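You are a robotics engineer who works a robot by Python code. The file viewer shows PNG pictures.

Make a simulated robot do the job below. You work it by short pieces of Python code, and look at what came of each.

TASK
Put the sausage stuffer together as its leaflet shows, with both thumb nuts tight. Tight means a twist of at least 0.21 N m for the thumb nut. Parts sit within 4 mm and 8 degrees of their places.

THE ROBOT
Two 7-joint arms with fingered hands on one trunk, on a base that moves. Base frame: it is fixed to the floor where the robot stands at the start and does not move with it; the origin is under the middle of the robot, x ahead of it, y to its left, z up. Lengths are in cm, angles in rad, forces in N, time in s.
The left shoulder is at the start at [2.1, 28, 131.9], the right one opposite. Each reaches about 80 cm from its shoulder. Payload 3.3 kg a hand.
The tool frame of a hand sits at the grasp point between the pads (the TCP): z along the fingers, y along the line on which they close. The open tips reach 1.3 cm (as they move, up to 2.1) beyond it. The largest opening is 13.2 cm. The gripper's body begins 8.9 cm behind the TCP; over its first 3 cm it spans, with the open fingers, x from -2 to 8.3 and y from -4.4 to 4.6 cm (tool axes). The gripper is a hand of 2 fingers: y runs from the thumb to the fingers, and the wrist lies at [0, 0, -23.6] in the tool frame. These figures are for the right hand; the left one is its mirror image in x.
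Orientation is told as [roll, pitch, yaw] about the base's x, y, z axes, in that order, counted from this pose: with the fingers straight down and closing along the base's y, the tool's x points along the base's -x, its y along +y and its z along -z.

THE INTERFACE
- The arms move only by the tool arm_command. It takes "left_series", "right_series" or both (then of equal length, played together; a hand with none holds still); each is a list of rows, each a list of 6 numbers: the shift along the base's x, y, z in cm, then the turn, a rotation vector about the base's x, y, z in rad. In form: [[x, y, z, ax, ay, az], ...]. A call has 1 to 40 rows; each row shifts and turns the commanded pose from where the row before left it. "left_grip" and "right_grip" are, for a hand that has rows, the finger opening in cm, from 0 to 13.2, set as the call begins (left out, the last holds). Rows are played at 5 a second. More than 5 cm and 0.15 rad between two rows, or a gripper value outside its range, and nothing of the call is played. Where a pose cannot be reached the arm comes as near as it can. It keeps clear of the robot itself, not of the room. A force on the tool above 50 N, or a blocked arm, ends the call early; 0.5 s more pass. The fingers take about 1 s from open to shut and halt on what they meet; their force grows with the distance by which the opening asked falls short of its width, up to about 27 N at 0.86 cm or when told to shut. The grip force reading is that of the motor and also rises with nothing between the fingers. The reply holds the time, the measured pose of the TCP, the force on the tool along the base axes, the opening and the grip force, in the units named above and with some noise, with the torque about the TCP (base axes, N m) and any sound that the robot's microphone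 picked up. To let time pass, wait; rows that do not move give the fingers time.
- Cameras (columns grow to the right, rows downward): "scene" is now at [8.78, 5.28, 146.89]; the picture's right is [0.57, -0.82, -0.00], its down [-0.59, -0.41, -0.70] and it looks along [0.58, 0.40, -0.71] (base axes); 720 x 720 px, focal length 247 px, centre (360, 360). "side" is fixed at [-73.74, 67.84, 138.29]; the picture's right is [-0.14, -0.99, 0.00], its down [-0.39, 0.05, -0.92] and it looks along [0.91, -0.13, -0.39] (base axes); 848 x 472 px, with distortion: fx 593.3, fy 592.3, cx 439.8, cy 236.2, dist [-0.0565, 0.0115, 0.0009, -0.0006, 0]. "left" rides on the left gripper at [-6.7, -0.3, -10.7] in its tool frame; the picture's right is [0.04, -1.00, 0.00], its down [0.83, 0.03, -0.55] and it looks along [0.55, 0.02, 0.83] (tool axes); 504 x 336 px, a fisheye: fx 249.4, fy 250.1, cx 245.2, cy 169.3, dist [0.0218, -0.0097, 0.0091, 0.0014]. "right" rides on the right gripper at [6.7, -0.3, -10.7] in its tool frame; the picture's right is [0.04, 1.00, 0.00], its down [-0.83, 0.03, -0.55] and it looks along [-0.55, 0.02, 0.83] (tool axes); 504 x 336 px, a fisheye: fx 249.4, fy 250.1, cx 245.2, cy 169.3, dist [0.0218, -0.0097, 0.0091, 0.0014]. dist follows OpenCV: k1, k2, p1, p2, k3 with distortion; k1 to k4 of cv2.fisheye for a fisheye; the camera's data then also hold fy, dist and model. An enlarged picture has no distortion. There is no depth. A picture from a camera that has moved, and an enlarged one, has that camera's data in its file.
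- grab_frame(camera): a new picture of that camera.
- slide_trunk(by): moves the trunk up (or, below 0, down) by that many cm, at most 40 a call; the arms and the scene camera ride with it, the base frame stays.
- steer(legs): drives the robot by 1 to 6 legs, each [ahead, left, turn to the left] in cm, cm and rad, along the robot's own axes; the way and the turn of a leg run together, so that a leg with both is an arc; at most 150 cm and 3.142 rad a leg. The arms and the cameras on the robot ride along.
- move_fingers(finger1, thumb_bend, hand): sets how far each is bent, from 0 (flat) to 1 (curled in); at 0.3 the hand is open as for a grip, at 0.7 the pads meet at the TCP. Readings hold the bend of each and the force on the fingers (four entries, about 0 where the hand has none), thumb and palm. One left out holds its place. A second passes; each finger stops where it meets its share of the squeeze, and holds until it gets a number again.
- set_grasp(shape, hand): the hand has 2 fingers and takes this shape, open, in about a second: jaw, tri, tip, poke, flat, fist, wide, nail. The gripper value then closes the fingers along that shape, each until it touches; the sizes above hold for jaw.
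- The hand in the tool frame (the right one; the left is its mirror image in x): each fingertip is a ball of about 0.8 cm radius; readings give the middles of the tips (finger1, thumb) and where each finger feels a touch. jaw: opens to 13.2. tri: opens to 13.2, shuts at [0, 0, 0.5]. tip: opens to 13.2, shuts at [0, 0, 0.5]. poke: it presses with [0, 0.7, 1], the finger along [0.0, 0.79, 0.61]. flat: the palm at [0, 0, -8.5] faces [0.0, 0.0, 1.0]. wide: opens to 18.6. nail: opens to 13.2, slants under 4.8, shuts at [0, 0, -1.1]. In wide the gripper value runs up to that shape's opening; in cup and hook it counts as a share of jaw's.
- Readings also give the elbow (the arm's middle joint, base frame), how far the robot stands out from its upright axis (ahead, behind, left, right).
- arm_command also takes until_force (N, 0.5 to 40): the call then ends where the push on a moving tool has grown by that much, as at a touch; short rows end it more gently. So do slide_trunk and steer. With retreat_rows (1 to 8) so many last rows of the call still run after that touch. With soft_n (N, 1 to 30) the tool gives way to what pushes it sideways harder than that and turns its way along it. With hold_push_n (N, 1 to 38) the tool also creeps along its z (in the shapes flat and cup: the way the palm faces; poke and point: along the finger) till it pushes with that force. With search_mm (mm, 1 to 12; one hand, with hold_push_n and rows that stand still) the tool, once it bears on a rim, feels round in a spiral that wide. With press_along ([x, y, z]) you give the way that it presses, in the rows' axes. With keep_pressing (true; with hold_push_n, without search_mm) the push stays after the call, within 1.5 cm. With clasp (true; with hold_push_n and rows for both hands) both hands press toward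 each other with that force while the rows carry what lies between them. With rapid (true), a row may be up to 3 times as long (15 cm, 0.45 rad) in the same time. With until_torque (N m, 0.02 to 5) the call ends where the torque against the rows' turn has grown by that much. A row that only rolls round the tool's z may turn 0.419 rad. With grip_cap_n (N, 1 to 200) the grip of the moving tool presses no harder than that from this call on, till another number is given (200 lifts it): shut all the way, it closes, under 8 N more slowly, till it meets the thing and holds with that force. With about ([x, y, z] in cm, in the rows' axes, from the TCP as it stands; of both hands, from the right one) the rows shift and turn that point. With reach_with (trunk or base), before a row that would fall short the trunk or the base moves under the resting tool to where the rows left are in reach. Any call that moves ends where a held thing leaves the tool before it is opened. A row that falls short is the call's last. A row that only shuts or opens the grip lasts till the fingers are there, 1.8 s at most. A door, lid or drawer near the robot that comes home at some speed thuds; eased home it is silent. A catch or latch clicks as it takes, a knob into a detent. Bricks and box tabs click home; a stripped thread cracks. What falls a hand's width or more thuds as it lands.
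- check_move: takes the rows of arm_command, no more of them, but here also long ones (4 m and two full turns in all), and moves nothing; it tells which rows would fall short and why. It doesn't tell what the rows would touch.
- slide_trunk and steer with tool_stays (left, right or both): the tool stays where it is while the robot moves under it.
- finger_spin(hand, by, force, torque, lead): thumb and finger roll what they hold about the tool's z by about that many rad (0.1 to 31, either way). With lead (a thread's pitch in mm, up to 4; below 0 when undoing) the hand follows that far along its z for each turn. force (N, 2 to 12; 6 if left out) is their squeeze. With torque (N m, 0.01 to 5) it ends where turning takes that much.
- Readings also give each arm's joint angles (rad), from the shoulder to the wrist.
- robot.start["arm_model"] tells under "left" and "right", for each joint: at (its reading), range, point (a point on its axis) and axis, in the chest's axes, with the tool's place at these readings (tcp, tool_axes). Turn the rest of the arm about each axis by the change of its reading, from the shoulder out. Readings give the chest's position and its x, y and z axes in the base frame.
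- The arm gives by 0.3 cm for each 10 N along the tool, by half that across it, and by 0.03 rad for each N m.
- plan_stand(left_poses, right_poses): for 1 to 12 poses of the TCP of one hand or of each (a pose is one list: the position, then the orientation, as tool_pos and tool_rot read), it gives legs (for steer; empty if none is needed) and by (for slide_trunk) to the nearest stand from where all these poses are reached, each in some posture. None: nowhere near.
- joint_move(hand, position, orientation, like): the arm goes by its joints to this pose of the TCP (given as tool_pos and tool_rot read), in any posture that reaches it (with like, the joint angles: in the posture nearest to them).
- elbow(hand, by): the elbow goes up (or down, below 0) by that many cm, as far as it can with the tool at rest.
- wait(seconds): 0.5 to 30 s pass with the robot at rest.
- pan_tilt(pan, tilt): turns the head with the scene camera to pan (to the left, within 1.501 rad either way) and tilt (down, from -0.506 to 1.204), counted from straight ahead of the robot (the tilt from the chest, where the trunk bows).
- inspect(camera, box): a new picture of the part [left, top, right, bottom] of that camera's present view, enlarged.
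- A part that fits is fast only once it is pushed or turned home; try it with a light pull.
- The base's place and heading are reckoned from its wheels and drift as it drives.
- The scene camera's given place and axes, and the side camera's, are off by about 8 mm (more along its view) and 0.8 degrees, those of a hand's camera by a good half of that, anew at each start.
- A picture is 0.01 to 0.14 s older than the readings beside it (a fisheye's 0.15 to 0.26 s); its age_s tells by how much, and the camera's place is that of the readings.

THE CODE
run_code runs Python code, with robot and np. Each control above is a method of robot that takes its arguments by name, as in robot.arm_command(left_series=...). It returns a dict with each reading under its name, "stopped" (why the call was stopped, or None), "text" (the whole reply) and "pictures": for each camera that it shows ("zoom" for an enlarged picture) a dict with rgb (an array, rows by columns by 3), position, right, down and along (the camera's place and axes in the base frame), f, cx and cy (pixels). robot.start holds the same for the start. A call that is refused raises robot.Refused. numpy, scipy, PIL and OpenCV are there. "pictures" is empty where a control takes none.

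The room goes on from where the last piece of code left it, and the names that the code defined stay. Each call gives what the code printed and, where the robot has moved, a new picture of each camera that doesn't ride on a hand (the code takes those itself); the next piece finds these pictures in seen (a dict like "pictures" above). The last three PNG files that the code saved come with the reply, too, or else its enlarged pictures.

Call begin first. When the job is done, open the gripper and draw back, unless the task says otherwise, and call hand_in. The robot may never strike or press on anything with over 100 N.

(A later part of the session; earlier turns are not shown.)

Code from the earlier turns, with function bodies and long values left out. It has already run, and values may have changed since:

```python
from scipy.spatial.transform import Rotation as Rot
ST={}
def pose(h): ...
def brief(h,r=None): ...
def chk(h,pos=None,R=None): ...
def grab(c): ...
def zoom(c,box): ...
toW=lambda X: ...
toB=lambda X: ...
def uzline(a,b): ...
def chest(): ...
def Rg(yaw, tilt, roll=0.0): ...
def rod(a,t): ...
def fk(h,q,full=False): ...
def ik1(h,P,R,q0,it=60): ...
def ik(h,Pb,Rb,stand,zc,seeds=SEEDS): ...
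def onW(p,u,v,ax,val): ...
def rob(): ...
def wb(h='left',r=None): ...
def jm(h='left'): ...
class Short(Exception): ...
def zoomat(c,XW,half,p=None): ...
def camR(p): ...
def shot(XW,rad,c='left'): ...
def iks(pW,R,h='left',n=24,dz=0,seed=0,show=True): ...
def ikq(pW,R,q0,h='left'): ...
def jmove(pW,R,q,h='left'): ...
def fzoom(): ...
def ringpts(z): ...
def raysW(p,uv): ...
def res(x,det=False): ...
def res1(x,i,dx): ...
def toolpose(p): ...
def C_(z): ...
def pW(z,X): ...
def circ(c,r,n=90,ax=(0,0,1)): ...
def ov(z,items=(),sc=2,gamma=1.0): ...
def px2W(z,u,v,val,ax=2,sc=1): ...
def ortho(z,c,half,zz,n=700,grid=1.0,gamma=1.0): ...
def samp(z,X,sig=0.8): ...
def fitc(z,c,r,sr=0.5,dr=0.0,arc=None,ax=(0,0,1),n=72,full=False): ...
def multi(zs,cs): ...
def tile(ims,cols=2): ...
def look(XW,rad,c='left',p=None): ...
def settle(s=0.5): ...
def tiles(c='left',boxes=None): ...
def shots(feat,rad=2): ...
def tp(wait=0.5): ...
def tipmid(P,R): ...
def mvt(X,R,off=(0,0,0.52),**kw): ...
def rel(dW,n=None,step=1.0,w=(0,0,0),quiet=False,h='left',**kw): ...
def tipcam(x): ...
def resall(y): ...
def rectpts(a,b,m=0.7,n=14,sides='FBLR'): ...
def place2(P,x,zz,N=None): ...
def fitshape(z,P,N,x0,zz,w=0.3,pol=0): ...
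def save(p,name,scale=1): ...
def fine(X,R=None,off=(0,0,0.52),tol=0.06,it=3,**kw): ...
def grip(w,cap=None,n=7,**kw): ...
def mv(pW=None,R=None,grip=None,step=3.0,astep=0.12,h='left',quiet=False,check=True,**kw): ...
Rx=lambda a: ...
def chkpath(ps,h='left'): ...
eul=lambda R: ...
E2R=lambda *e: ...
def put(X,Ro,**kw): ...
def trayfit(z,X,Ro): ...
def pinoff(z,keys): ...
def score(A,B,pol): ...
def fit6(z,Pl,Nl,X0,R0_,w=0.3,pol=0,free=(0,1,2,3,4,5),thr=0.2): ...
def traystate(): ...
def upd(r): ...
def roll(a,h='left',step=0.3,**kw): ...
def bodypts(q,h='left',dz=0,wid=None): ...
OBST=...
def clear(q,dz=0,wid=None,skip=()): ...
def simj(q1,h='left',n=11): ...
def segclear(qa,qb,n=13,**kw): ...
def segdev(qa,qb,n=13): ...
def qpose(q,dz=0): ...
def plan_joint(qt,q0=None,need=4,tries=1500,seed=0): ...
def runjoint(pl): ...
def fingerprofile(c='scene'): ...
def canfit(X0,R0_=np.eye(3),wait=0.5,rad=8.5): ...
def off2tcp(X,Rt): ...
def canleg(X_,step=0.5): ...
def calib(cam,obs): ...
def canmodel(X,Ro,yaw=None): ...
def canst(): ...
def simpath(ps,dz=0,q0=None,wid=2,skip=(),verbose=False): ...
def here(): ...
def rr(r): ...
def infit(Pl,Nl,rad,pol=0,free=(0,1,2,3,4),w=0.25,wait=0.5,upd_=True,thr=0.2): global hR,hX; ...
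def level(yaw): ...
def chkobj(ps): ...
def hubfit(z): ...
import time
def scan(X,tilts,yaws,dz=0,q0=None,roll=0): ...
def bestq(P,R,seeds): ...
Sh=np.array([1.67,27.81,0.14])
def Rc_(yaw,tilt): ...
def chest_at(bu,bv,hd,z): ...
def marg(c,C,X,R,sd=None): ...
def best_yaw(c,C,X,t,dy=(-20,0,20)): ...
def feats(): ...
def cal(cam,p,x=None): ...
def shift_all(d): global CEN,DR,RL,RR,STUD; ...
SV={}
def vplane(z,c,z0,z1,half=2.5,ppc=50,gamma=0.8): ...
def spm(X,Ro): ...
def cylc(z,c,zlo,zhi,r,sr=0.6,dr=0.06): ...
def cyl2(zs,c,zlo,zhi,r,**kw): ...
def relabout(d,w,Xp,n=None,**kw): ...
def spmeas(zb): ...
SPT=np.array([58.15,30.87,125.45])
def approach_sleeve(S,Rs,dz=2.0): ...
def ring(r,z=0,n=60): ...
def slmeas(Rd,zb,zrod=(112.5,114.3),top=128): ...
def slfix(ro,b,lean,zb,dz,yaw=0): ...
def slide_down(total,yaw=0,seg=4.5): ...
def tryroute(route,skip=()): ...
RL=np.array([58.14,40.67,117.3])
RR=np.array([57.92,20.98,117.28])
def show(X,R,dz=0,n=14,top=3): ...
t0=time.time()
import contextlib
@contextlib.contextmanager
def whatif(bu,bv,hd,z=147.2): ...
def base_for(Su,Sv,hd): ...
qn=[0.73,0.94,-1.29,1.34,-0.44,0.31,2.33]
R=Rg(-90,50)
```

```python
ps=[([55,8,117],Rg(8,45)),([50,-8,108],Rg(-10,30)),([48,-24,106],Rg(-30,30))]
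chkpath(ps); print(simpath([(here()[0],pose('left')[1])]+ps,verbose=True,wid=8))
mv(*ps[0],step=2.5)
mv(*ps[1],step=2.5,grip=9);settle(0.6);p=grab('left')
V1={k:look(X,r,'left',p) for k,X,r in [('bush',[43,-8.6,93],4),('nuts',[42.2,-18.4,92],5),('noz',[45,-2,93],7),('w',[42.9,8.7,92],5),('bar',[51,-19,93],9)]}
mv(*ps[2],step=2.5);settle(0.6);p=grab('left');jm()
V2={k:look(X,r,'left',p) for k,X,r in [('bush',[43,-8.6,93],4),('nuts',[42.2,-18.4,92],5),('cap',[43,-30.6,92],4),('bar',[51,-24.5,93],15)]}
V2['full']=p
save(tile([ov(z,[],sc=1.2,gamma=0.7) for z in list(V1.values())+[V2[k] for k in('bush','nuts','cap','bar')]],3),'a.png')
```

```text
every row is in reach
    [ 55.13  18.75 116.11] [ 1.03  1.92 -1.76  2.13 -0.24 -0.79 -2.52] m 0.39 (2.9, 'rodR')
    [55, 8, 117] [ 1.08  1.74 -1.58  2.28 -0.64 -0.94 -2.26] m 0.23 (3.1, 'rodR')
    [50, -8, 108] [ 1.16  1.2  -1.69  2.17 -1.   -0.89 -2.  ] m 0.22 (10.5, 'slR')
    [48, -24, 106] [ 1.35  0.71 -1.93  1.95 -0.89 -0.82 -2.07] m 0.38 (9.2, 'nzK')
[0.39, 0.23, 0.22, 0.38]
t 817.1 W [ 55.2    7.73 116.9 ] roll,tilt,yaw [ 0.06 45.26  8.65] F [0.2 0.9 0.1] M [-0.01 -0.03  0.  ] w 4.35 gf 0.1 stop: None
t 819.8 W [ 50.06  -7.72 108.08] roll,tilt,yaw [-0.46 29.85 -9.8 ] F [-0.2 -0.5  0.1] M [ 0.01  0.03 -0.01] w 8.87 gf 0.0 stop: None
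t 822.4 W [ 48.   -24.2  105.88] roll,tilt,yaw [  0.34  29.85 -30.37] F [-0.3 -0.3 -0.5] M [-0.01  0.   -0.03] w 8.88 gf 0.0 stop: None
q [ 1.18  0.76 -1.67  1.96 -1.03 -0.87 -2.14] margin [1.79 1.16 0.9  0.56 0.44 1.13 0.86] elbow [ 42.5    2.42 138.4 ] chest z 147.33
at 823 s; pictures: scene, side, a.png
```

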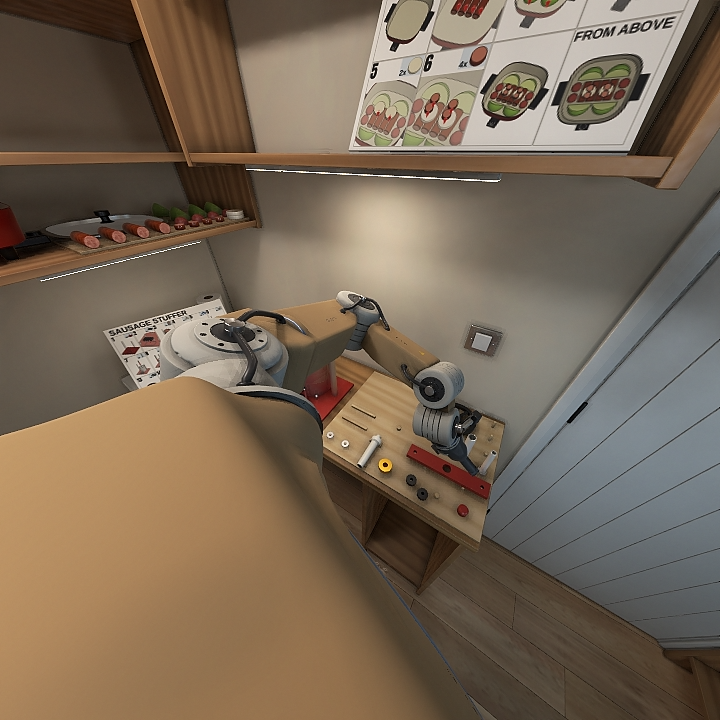

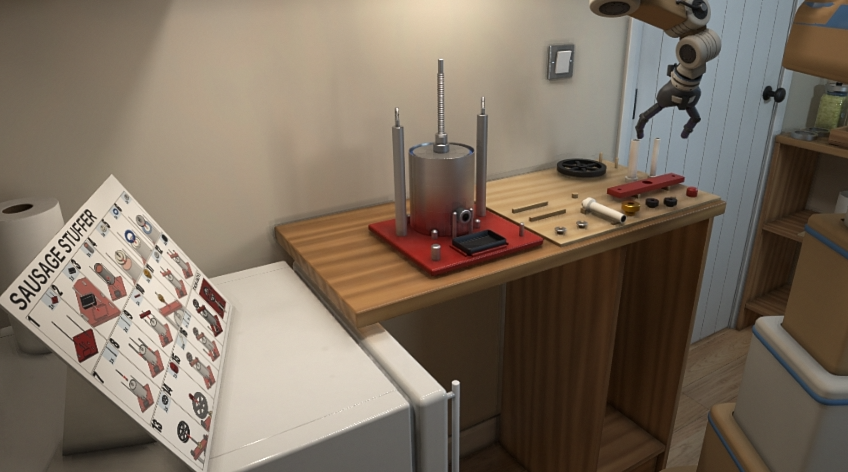

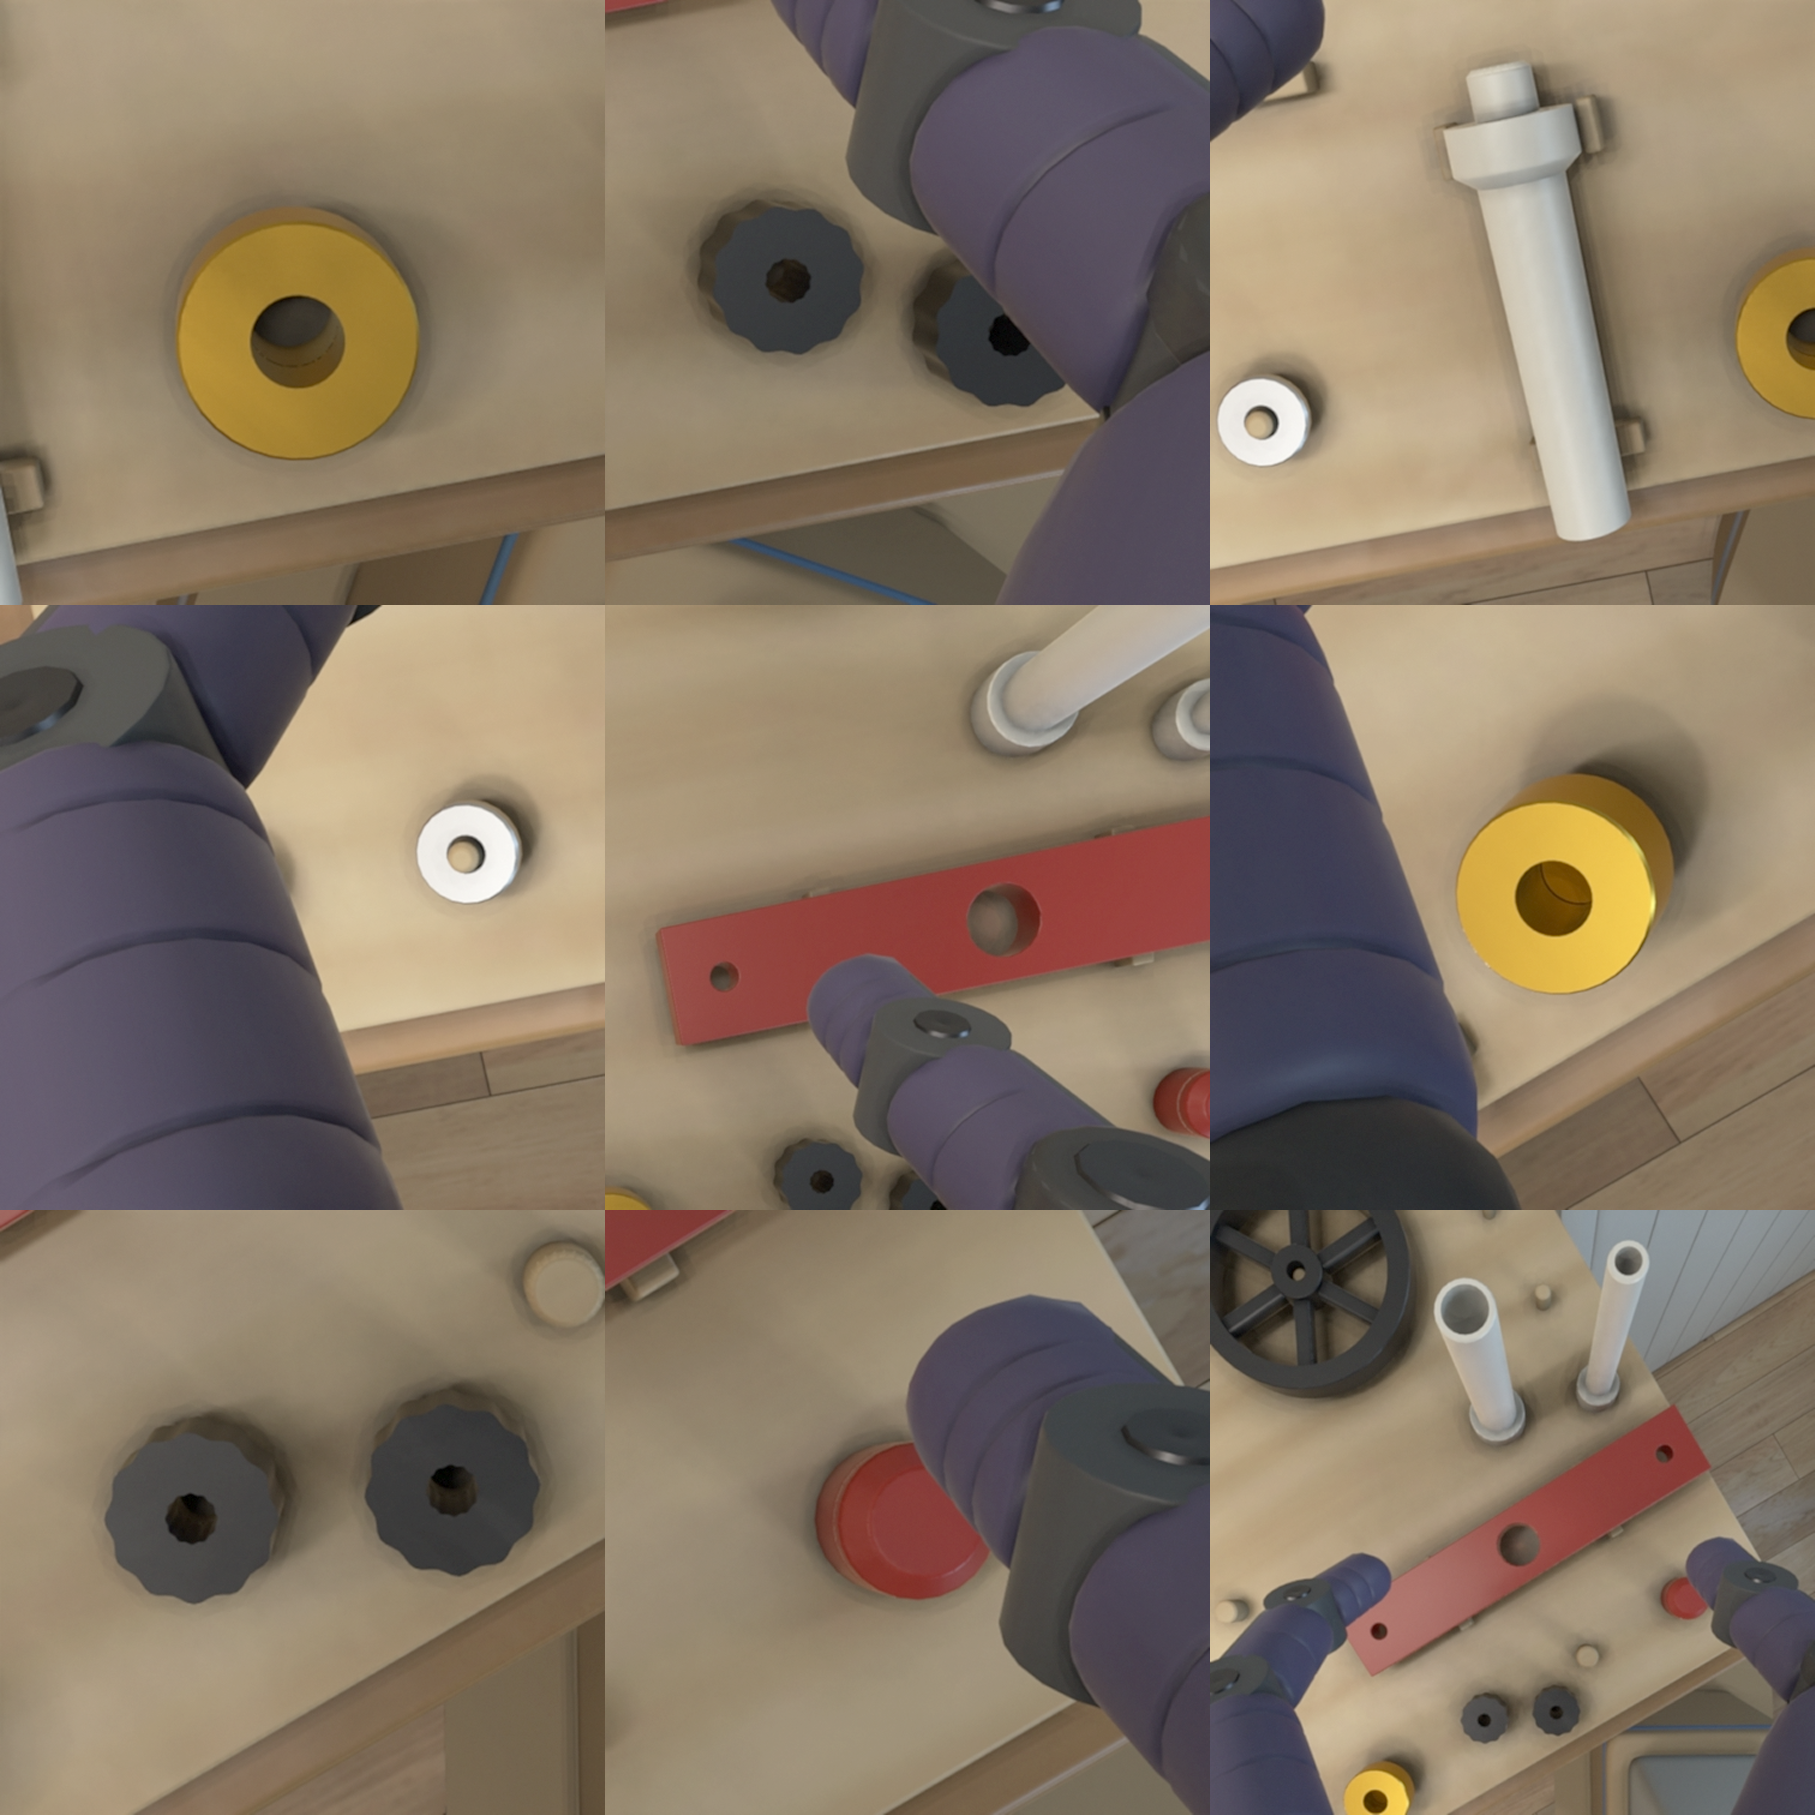

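```python
def tri_c(zs,X,r,sr=0.8,dr=0.15,it=2):
    X=np.array(X,float)
    for k in range(it):
        cs=[fitc(z,X,r,sr=sr,dr=dr) for z in zs]
        X,e=multi(zs,[c[0] for c in cs]);r=np.mean([c[1] for c in cs]);sr=0.3;dr=0.04
    print(X,'r %.3f'%r,'res',e,[c[2] for c in cs]);return X,r
zb2=look([51,-24.5,93],13,'left',V2['full'])
print('bar centre');BC,rBC=tri_c([SV['bar'],V1['bar'],zb2],[51,-24.5,93],1.2)
print('bar left hole');BL,rBL=tri_c([SV['bar'],V1['bar'],zb2],[51,-14.7,BC[2]],0.48,dr=0.08)
print('bar right',fitc(zb2,[51,-34.4,BC[2]],0.48,sr=0.8,dr=0.05))
print('bush');BU,rBU=tri_c([SV['bush'],V1['bush'],V2['bush']],[42.9,-8.6,93],0.78,sr=1.0)
print([fitc(z,BU,1.95,sr=0.2,dr=0.2) for z in (SV['bush'],V1['bush'],V2['bush'])])
print('nut1');N1,_=tri_c([SV['nuts'],V1['nuts'],V2['nuts']],[42.9,-16.5,92.3],0.42,sr=1.0,dr=0.06)
print('nut2');N2,_=tri_c([SV['nuts'],V2['nuts']],[41.2,-20.6,N1[2]],0.42,sr=1.0,dr=0.06)
zs1=look([45,-14,92],6,'side');zs2=look([46,-28,92],6,'side');zs3=look([44,5,92],6,'side')
save(tile([ov(z,[],sc=1.1,gamma=0.7) for z in (zs1,zs2,zs3)]+[ortho(zb2,[51,-24.5],13,BC[2],n=700)],2),'a.png')
```

```text
bar centre
[ 50.66 -24.1   93.19] r 1.213 res [0.12 0.08 0.09] [61, 68, 70]
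bar left hole
[ 50.88 -14.36  93.23] r 0.497 res [0.14 0.12 0.16] [64, 72, 72]
bar right (array([ 50.61, -33.85,  93.19]), 0.472, 72)
bush
[42.38 -8.46 93.43] r 0.758 res [0.13 0.12 0.17] [72, 72, 72]
[(array([42.34, -8.34, 93.43]), 1.941, 68), (array([42.24, -8.51, 93.43]), 1.947, 50), (array([42.53, -8.58, 93.43]), 1.92, 66)]
nut1
[ 42.89 -16.49  92.44] r 0.423 res [0.12 0.11 0.15] [72, 72, 72]
nut2
[ 40.84 -20.47  91.92] r 0.427 res [0.11 0.11] [72, 57]
at 823 s; pictures: a.png
```

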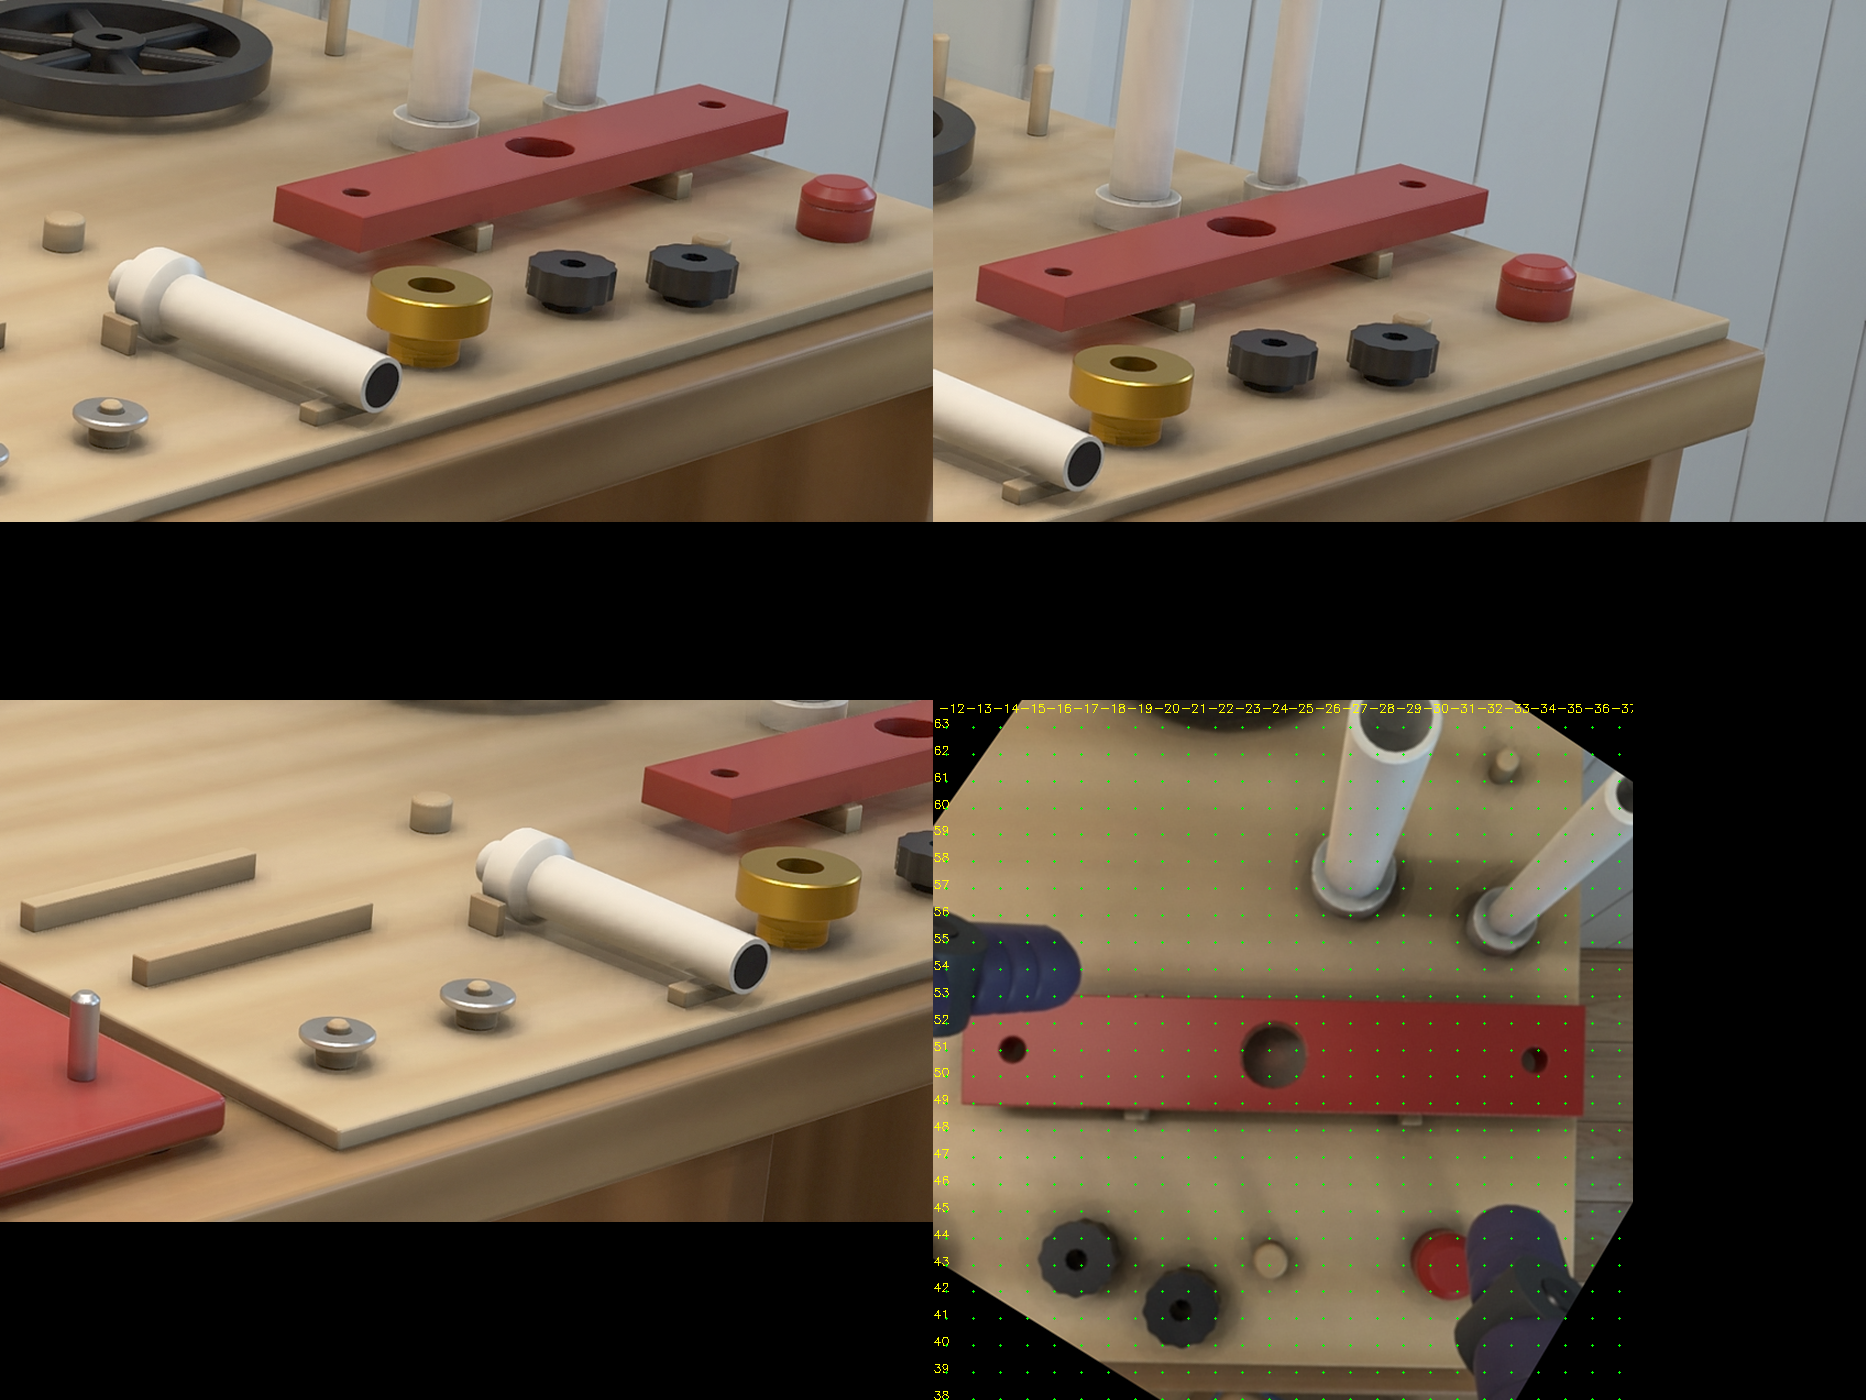

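```python
t_=px2W(zs1,362,218,48.9,ax=0,sc=1.1);b_=px2W(zs1,361,251,48.9,ax=0,sc=1.1);print(t_,b_)
mv([46,-26,116],Rg(-40,35),step=2.5,grip=6.2);jm()
x,y,h=ST['robot x, y, heading'];bw=toW([x,y,0]);hw=h-0.424;print(bw,hw)
def drive_to(bu,bv,hd):
    x,y,h=ST['robot x, y, heading'];bw=toW([x,y,0]);hw=h-0.424
    d=E2R(0,0,np.degrees(hw)).T@(np.array([bu,bv,0])-bw);legs=[[float(d[0]),float(d[1]),0.]]
    if abs(hd-hw)>0.02: legs.append([0.,0.,float(hd-hw)])
    print(legs);r=upd(robot.steer(legs=legs));x,y,h=ST['robot x, y, heading'];print(r['stopped'],toW([x,y,0]),h-0.424);wb();rr(r)
    c,C=chest();print('shoulder',toW(c+C@Sh))
drive_to(-2.6,13.5,-0.87)
upd(robot.pan_tilt(pan=0.7,tilt=0.8))
```

```text
[ 48.9  -12.93  92.71] [ 48.9  -13.08  91.42]
t 824.9 W [ 45.72 -25.94 116.17] roll,tilt,yaw [  0.11  35.18 -39.94] F [ 0.1  0.3 -0.7] M [ 0.02 -0.03 -0.02] w 6.13 gf 0.0 stop: None
q [ 1.46  0.76 -1.69  2.28 -1.3  -0.79 -1.87] margin [1.51 1.16 0.87 0.24 0.17 1.22 1.13] elbow [ 43.76   1.96 145.11] chest z 147.55
[ -1.24 -24.45   0.  ] -0.5469999999999999
[[-20.90221757260316, 31.709991288275, 0.0], [0.0, 0.0, -0.32300000000000006]]
None [-2.75 13.15  0.  ] -0.868
t 829.1 W [ 41.62  -3.45 116.02] roll,tilt,yaw [  0.11  35.07 -58.38] F [-0.5  0.2  0.1] M [-0.04 -0.   -0.03] w 6.13 gf 0.0 stop: None
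shoulder [ 19.87  29.14 147.93]
at 830 s; pictures: scene, side
```

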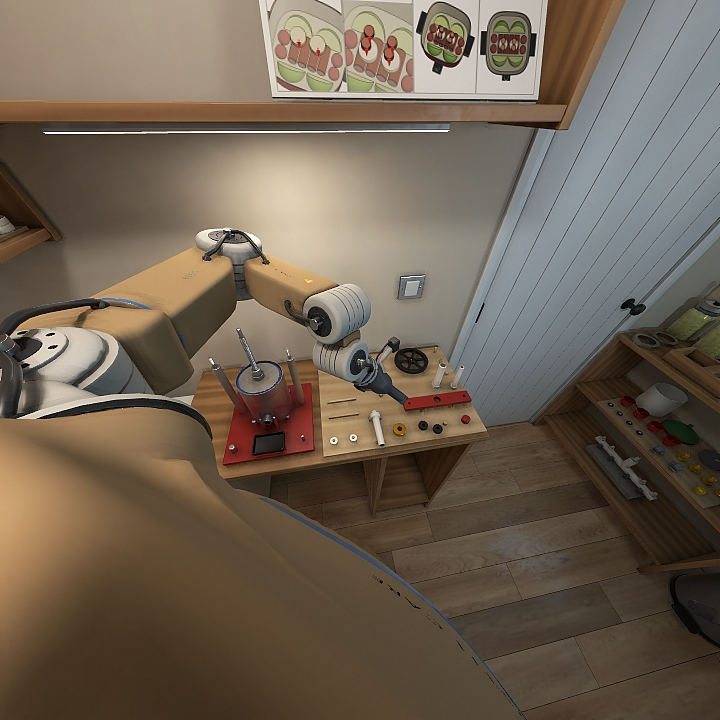

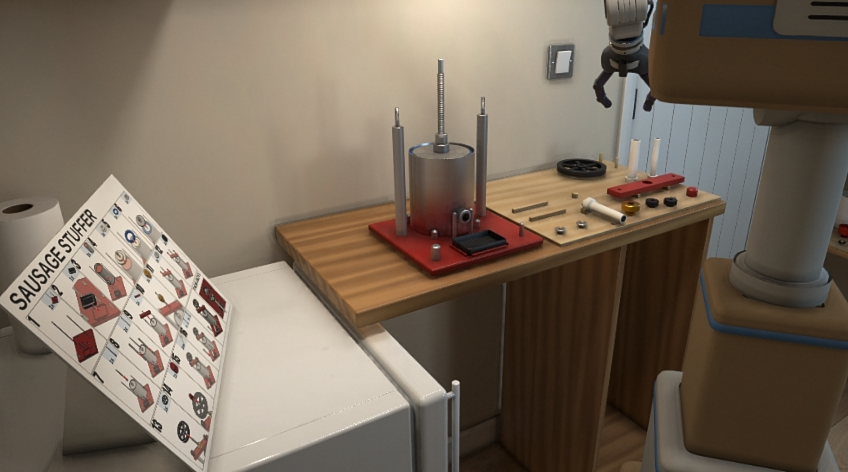

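```python
Rb=Rg(-90,50)
ps=[([54,-5,118],Rg(-75,45)),([64,8,126],Rg(-80,50)),([64,24,130],Rg(-85,50)),([58.1,32,130],Rb)]
chkpath(ps+[([58.1,30.85,127.3],Rb),([58.1,30.85,114.3],Rb)]); print(simpath([(here()[0],pose('left')[1])]+ps+[([58.1,30.85,114.3],Rb)],verbose=True,wid=6))
```

```text
left hand would fall short: row 2, 3, 4, 5, 6 (row 2: joint 3, 7 at its end (1 is at the shoulder); short by 12.5 cm and 0.105 rad; another posture of the arm reaches the last pose; with reach_with the robot looks for a place from which the rows are in reach)
    [ 41.64  -3.41 116.01] [ 1.68  0.72 -2.01  2.27 -1.05 -0.76 -1.88] m 0.25 (7.3, 'shelf')
    [54, -5, 118] [ 1.72  1.11 -2.17  1.89 -0.34 -0.26 -2.98] m 0.02 (7.5, 'shelf')
    [64, 8, 126] [ 2.44  1.5  -2.57  1.64 -0.56  0.34 -3.  ] m X (5.7, 'shelf')
    [64, 24, 130] [-0.32  2.13 -1.06  1.39  1.04  0.74 -2.75] m 0.0 (4.5, 'shelf')
    [58.1, 32, 130] [ 0.01  2.1  -1.48  1.42  1.15  0.93 -2.89] m 0.12 (3.9, 'spindle')
    [58.1, 30.85, 114.3] [-1.    1.75 -0.72  1.14  1.24  0.68 -2.98] m 0.02 (1.7, 'spindle')
[0.25, 0.02, 'X', 0.0, 0.12, 0.02]
at 830 s; pictures: scene, side
```

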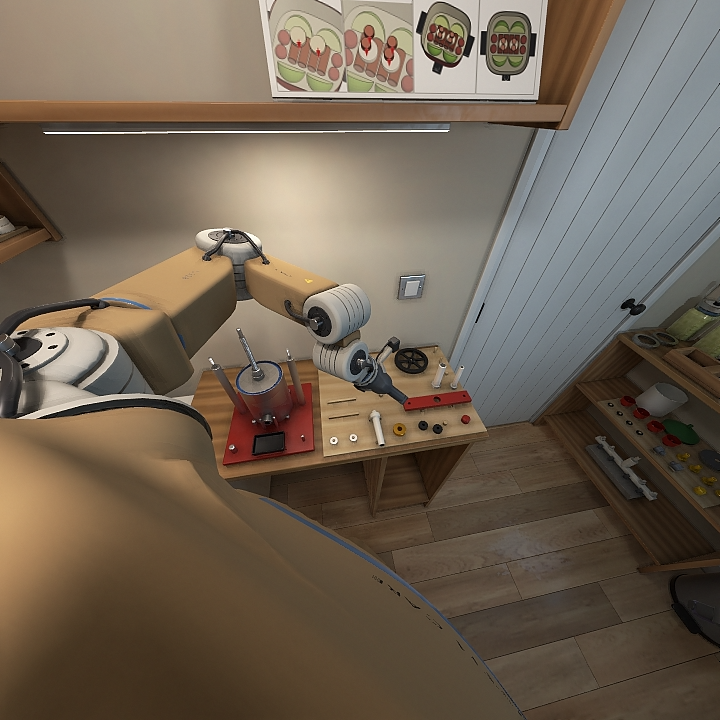

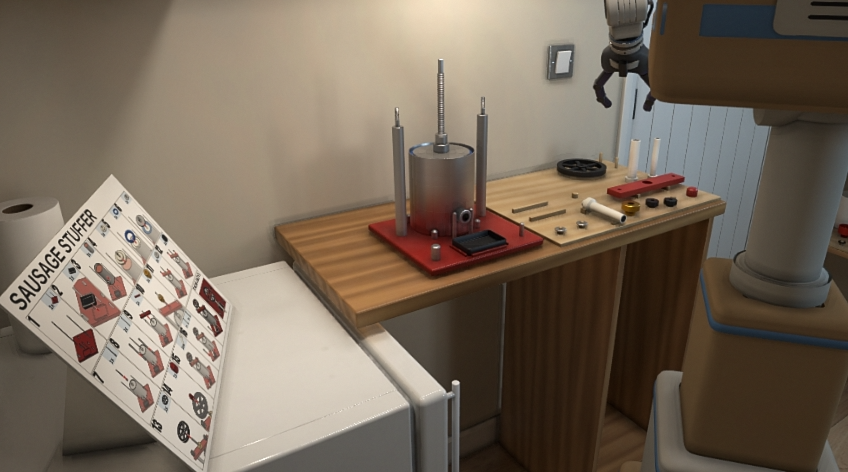

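```python
qt,e,m=ikq([52,-8,112],Rb,[1.2,1.0,-1.5,1.7,-0.4,0,2.6]);print(qt,e,m)
pl=plan_joint(qt);print(pl)
if pl: runjoint(pl)
ps=[([62,2,120],Rg(-90,50)),([64,18,129],Rg(-90,50)),([58.1,32,130],Rb)]
chkpath(ps+[([58.1,30.85,127.3],Rb),([58.1,30.85,114.3],Rb)]); print(simpath([(here()[0],pose('left')[1])]+ps+[([58.1,30.85,114.3],Rb)],verbose=True,wid=6))
```

```text
[ 0.6   0.93 -0.75  1.57 -0.7  -0.12  2.56] 1.6896185396998028e-15 0.44010851124530515
[array([ 0.6 ,  0.93, -0.75,  1.57, -0.7 , -0.12,  2.56])]
t 834.8 W [ 52.23  -7.81 111.67] roll,tilt,yaw [ -0.52  49.9  -89.44] F [1.4 0.9 0. ] M [ 0.01 -0.01  0.01] w 6.13 gf 0.1 stop: None
q [ 0.58  0.93 -0.72  1.58 -0.72 -0.13  2.56] margin [1.73 1.33 1.85 0.93 0.75 1.88 0.44] elbow [ 44.92  34.28 133.19] chest z 147.69
every row is in reach
    [ 52.23  -7.81 111.67] [ 0.53  0.89 -0.62  1.56 -0.77 -0.14  2.51] m 0.49 (7.3, 'spindle')
    [62, 2, 120] [ 0.69  1.18 -0.59  1.4  -0.96  0.23  2.48] m 0.5 (6.6, 'spindle')
    [64, 18, 129] [ 0.61  1.73 -0.74  1.45 -0.76  0.77  2.56] m 0.4 (4.3, 'shelf')
    [58.1, 32, 130] [ 1.    2.07 -1.32  1.52 -0.72  1.03  2.36] m 0.46 (3.8, 'shelf')
    [58.1, 30.85, 114.3] [ 1.34  1.84 -2.1   1.39 -0.24  0.91  2.39] m 0.47 (1.7, 'spindle')
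[0.49, 0.5, 0.4, 0.46, 0.47]
at 835 s; pictures: scene, side
```

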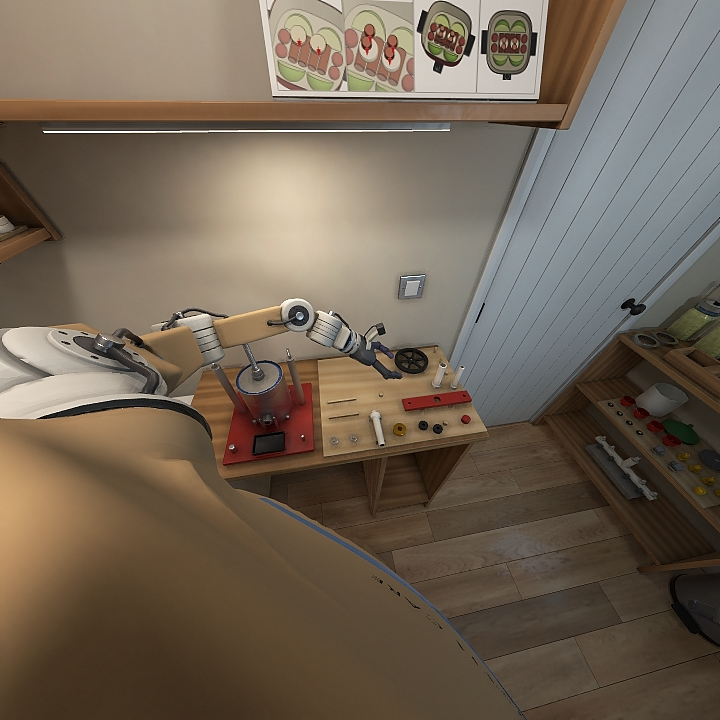

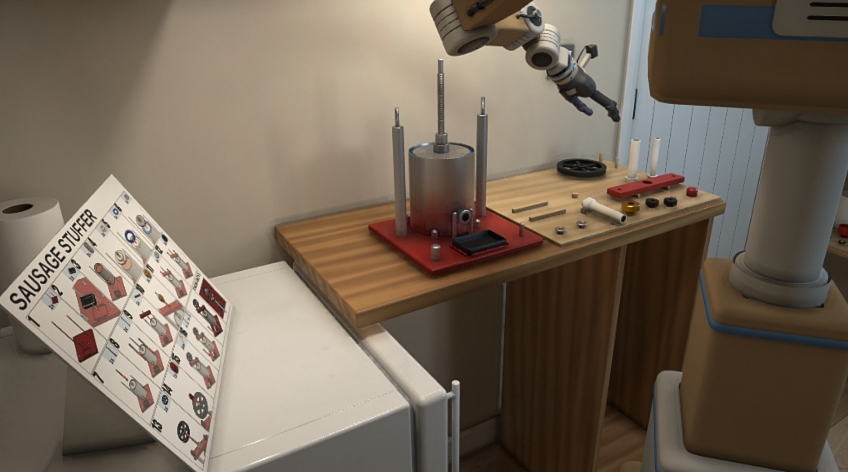

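```python
for p_ in ps: mv(*p_,step=2.0);jm();print(clear(ST['left_joint angles']))
FE={'spn':(SPT,0.33),'RL':(RL,0.29),'RR':(RR,0.29)};SR=0.9
f1=feats()
z=grab('left')
save(tile([ov(f1[k][2],[circ(f1[k][0],FE[k][1]),FE[k][0]],sc=1.4) for k in f1]+[ov(z,[v[0] for v in FE.values()],sc=1.4)],2),'a.png')
```

```text
t 837.8 W [ 61.91   1.84 119.99] roll,tilt,yaw [  0.46  50.08 -90.3 ] F [-0.4  0.2 -1. ] M [-0.    0.02 -0.04] w 6.17 gf 0.0 stop: None
q [ 0.7   1.21 -0.63  1.43 -0.92  0.24  2.52] margin [1.85 1.36 1.93 1.08 0.55 1.77 0.49] elbow [ 46.28  39.44 140.08] chest z 147.85
(9.0, 'spindle')
t 840.2 W [ 64.19  17.97 128.98] roll,tilt,yaw [  0.46  50.08 -90.53] F [-0.5 -0.6 -0.9] M [ 0.03 -0.06  0.02] w 6.17 gf 0.1 stop: None
q [ 0.59  1.74 -0.74  1.46 -0.73  0.77  2.57] margin [1.74 0.83 1.83 1.06 0.74 1.24 0.43] elbow [ 42.29  47.86 151.38] chest z 147.94
(4.1, 'shelf')
t 842.3 W [ 58.08  32.15 129.97] roll,tilt,yaw [ -0.4   50.08 -89.84] F [ 0.2 -0.6 -0.9] M [ 0.01 -0.   -0.02] w 6.17 gf 0.1 stop: None
q [ 0.88  2.11 -1.34  1.57 -0.48  1.06  2.49] margin [2.03 0.46 1.23 0.95 0.98 0.95 0.51] elbow [ 34.13  53.63 156.55] chest z 147.84
(4.1, 'spindle')
   spn [ 58.15  30.62 125.45] d [-0.   -0.25] 23
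   RL [ 58.19  40.16 117.3 ] d [ 0.05 -0.51] 72
   RR [ 58.01  20.7  117.28] d [ 0.09 -0.28] 69
at 843 s; pictures: scene, side, a.png
```

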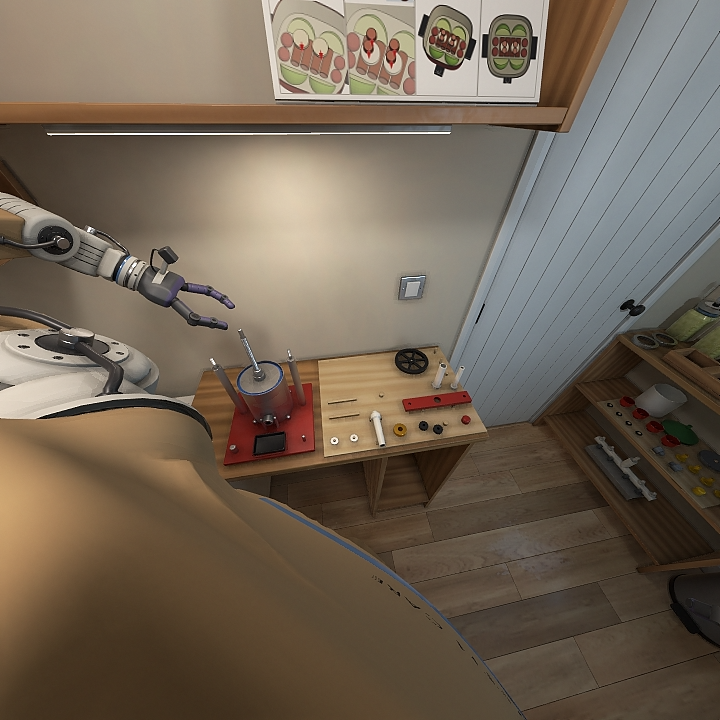

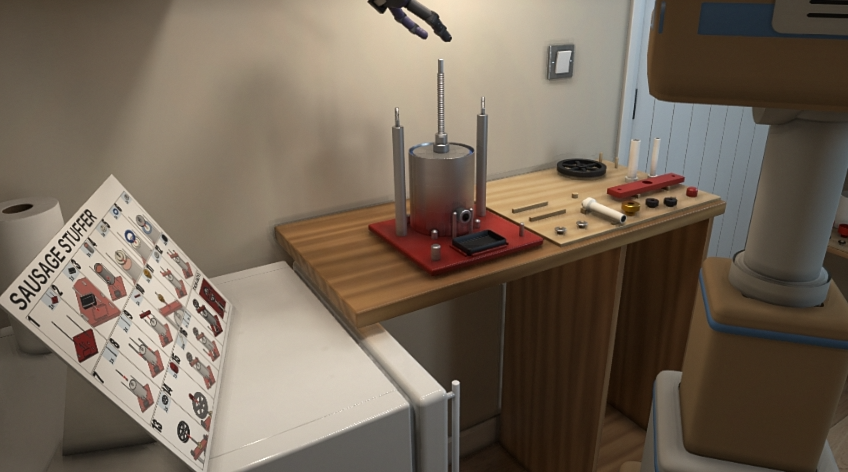

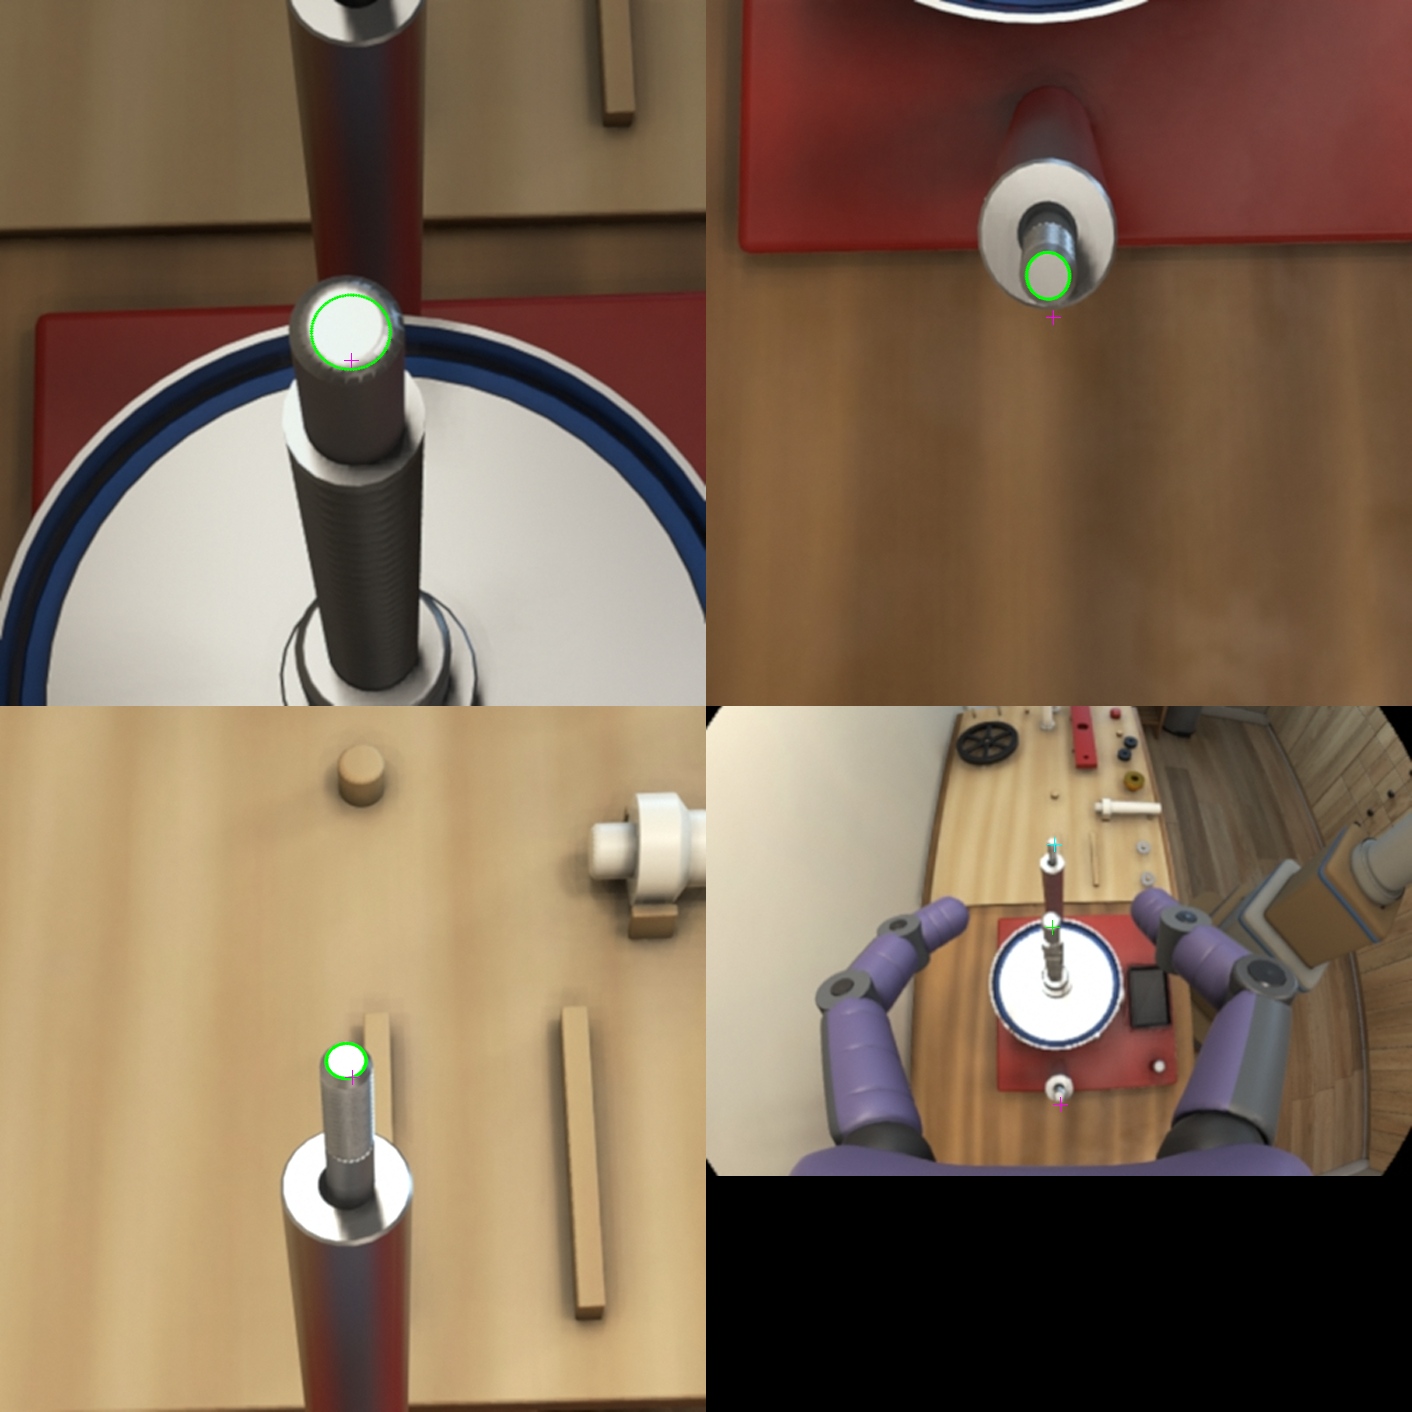

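```python
shift_all([0.06,-0.38]);SPT=SPT+[0.06,-0.38,0]
for nm in ('BC','BL','BU','N1','N2'): globals()[nm]=globals()[nm]+[0.06,-0.38,0]
def armclear(q,dz=0):
    X,r=bodypts(q,dz=dz,wid=2);X=X[8:];r=r[8:];out={}
    for k,(c,rad,top) in OBST.items(): out[k]=(np.hypot(np.maximum(np.linalg.norm(X[:,:2]-c,axis=1)-rad,0),np.maximum(X[:,2]-top,0))-r).min()
    out['counter']=(np.hypot(np.maximum(37-X[:,0],0),np.maximum(X[:,2]-95,0))-r).min()
    k=min(out,key=out.get);return round(float(out[k]),1),k
def simseq(steps,q0=None):
    q=np.array(ST['left_joint angles']) if q0 is None else np.array(q0);c,C=chest()
    X0,R0_=here()[0],pose('left')[1];d0=0
    for X1,R1,d1 in steps:
        w=Rot.from_matrix(R1@R0_.T).as_rotvec();mm=9;cl=(99,'');ee=0
        for s_ in np.linspace(0,1,7)[1:]:
            X=X0+(np.array(X1)-X0)*s_;R=Rot.from_rotvec(w*s_).as_matrix()@R0_;dz=d0+(d1-d0)*s_
            q,e,m=ik1('left',C.T@(toB(X)-c-[0,0,dz]),C.T@R,q,it=22);mm=min(mm,m);ee=max(ee,e);cl=min(cl,armclear(q,dz))
        print(X1,d1,q,'m %.2f'%mm if ee<0.004 else 'X',cl,'elbow',toW(c+[0,0,d1]+C@fk('left',q,True)[2][3]))
        X0,R0_,d0=np.array(X1,float),R1,d1
back=[([64,18,129],Rb,0),([62,2,120],Rb,0),([51,-12,115],Rb,0),([50.7,-23,116],Rb,0)]
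for dz in (-12,-16,-20):
    print(dz);simseq(back+[([50.7,-23,116+dz],Rb,dz),([50.7,-24.3,92.5],Rb,dz)])
```

```text
-12
[64, 18, 129] 0 [ 0.98  1.66 -0.98  1.41 -0.95  0.71  2.45] m 0.51 (10.0, 'spindle') elbow [ 42.78  47.72 149.43]
[62, 2, 120] 0 [ 0.81  1.24 -0.82  1.42 -0.84  0.29  2.55] m 0.39 (8.3, 'spindle') elbow [ 46.78  39.27 141.38]
[51, -12, 115] 0 [ 0.62  0.74 -0.52  1.54 -0.94 -0.29  2.53] m 0.44 (7.6, 'spindle') elbow [ 43.97  29.89 131.11]
[50.7, -23, 116] 0 [ 0.91  0.44 -0.67  1.1  -0.88 -0.33  2.4 ] m 0.50 (7.9, 'spindle') elbow [ 43.06  18.89 133.21]
[50.7, -23, 104] -12 [ 0.92  0.45 -0.69  1.1  -0.88 -0.32  2.41] m 0.59 (8.1, 'rodR') elbow [ 43.15  18.94 121.32]
[50.7, -24.3, 92.5] -12 [ 0.96  0.23 -0.92  0.46 -0.59  0.06  2.16] m 0.43 (3.1, 'counter') elbow [ 39.21  13.36 120.69]
-16
[64, 18, 129] 0 [ 0.98  1.66 -0.98  1.41 -0.95  0.71  2.45] m 0.51 (10.0, 'spindle') elbow [ 42.78  47.72 149.43]
[62, 2, 120] 0 [ 0.81  1.24 -0.82  1.42 -0.84  0.29  2.55] m 0.39 (8.3, 'spindle') elbow [ 46.78  39.27 141.38]
[51, -12, 115] 0 [ 0.62  0.74 -0.52  1.54 -0.94 -0.29  2.53] m 0.44 (7.6, 'spindle') elbow [ 43.97  29.89 131.11]
[50.7, -23, 116] 0 [ 0.91  0.44 -0.67  1.1  -0.88 -0.33  2.4 ] m 0.50 (7.9, 'spindle') elbow [ 43.06  18.89 133.21]
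[50.7, -23, 100] -16 [ 0.92  0.45 -0.69  1.1  -0.88 -0.32  2.41] m 0.59 (7.3, 'slR') elbow [ 43.15  18.94 117.32]
[50.7, -24.3, 92.5] -16 [ 0.91  0.32 -0.78  0.76 -0.69 -0.15  2.2 ] m 0.62 (3.1, 'counter') elbow [ 40.8   16.09 116.15]
-20
[64, 18, 129] 0 [ 0.98  1.66 -0.98  1.41 -0.95  0.71  2.45] m 0.51 (10.0, 'spindle') elbow [ 42.78  47.72 149.43]
[62, 2, 120] 0 [ 0.81  1.24 -0.82  1.42 -0.84  0.29  2.55] m 0.39 (8.3, 'spindle') elbow [ 46.78  39.27 141.38]
[51, -12, 115] 0 [ 0.62  0.74 -0.52  1.54 -0.94 -0.29  2.53] m 0.44 (7.6, 'spindle') elbow [ 43.97  29.89 131.11]
[50.7, -23, 116] 0 [ 0.91  0.44 -0.67  1.1  -0.88 -0.33  2.4 ] m 0.50 (7.9, 'spindle') elbow [ 43.06  18.89 133.21]
[50.7, -23, 96] -20 [ 0.92  0.45 -0.69  1.1  -0.88 -0.32  2.41] m 0.59 (6.5, 'can') elbow [ 43.15  18.94 113.32]
[50.7, -24.3, 92.5] -20 [ 0.92  0.37 -0.74  0.92 -0.78 -0.25  2.3 ] m 0.61 (3.1, 'counter') elbow [ 41.97  17.2  112.85]
at 843 s; pictures: none, as the robot has not moved
```

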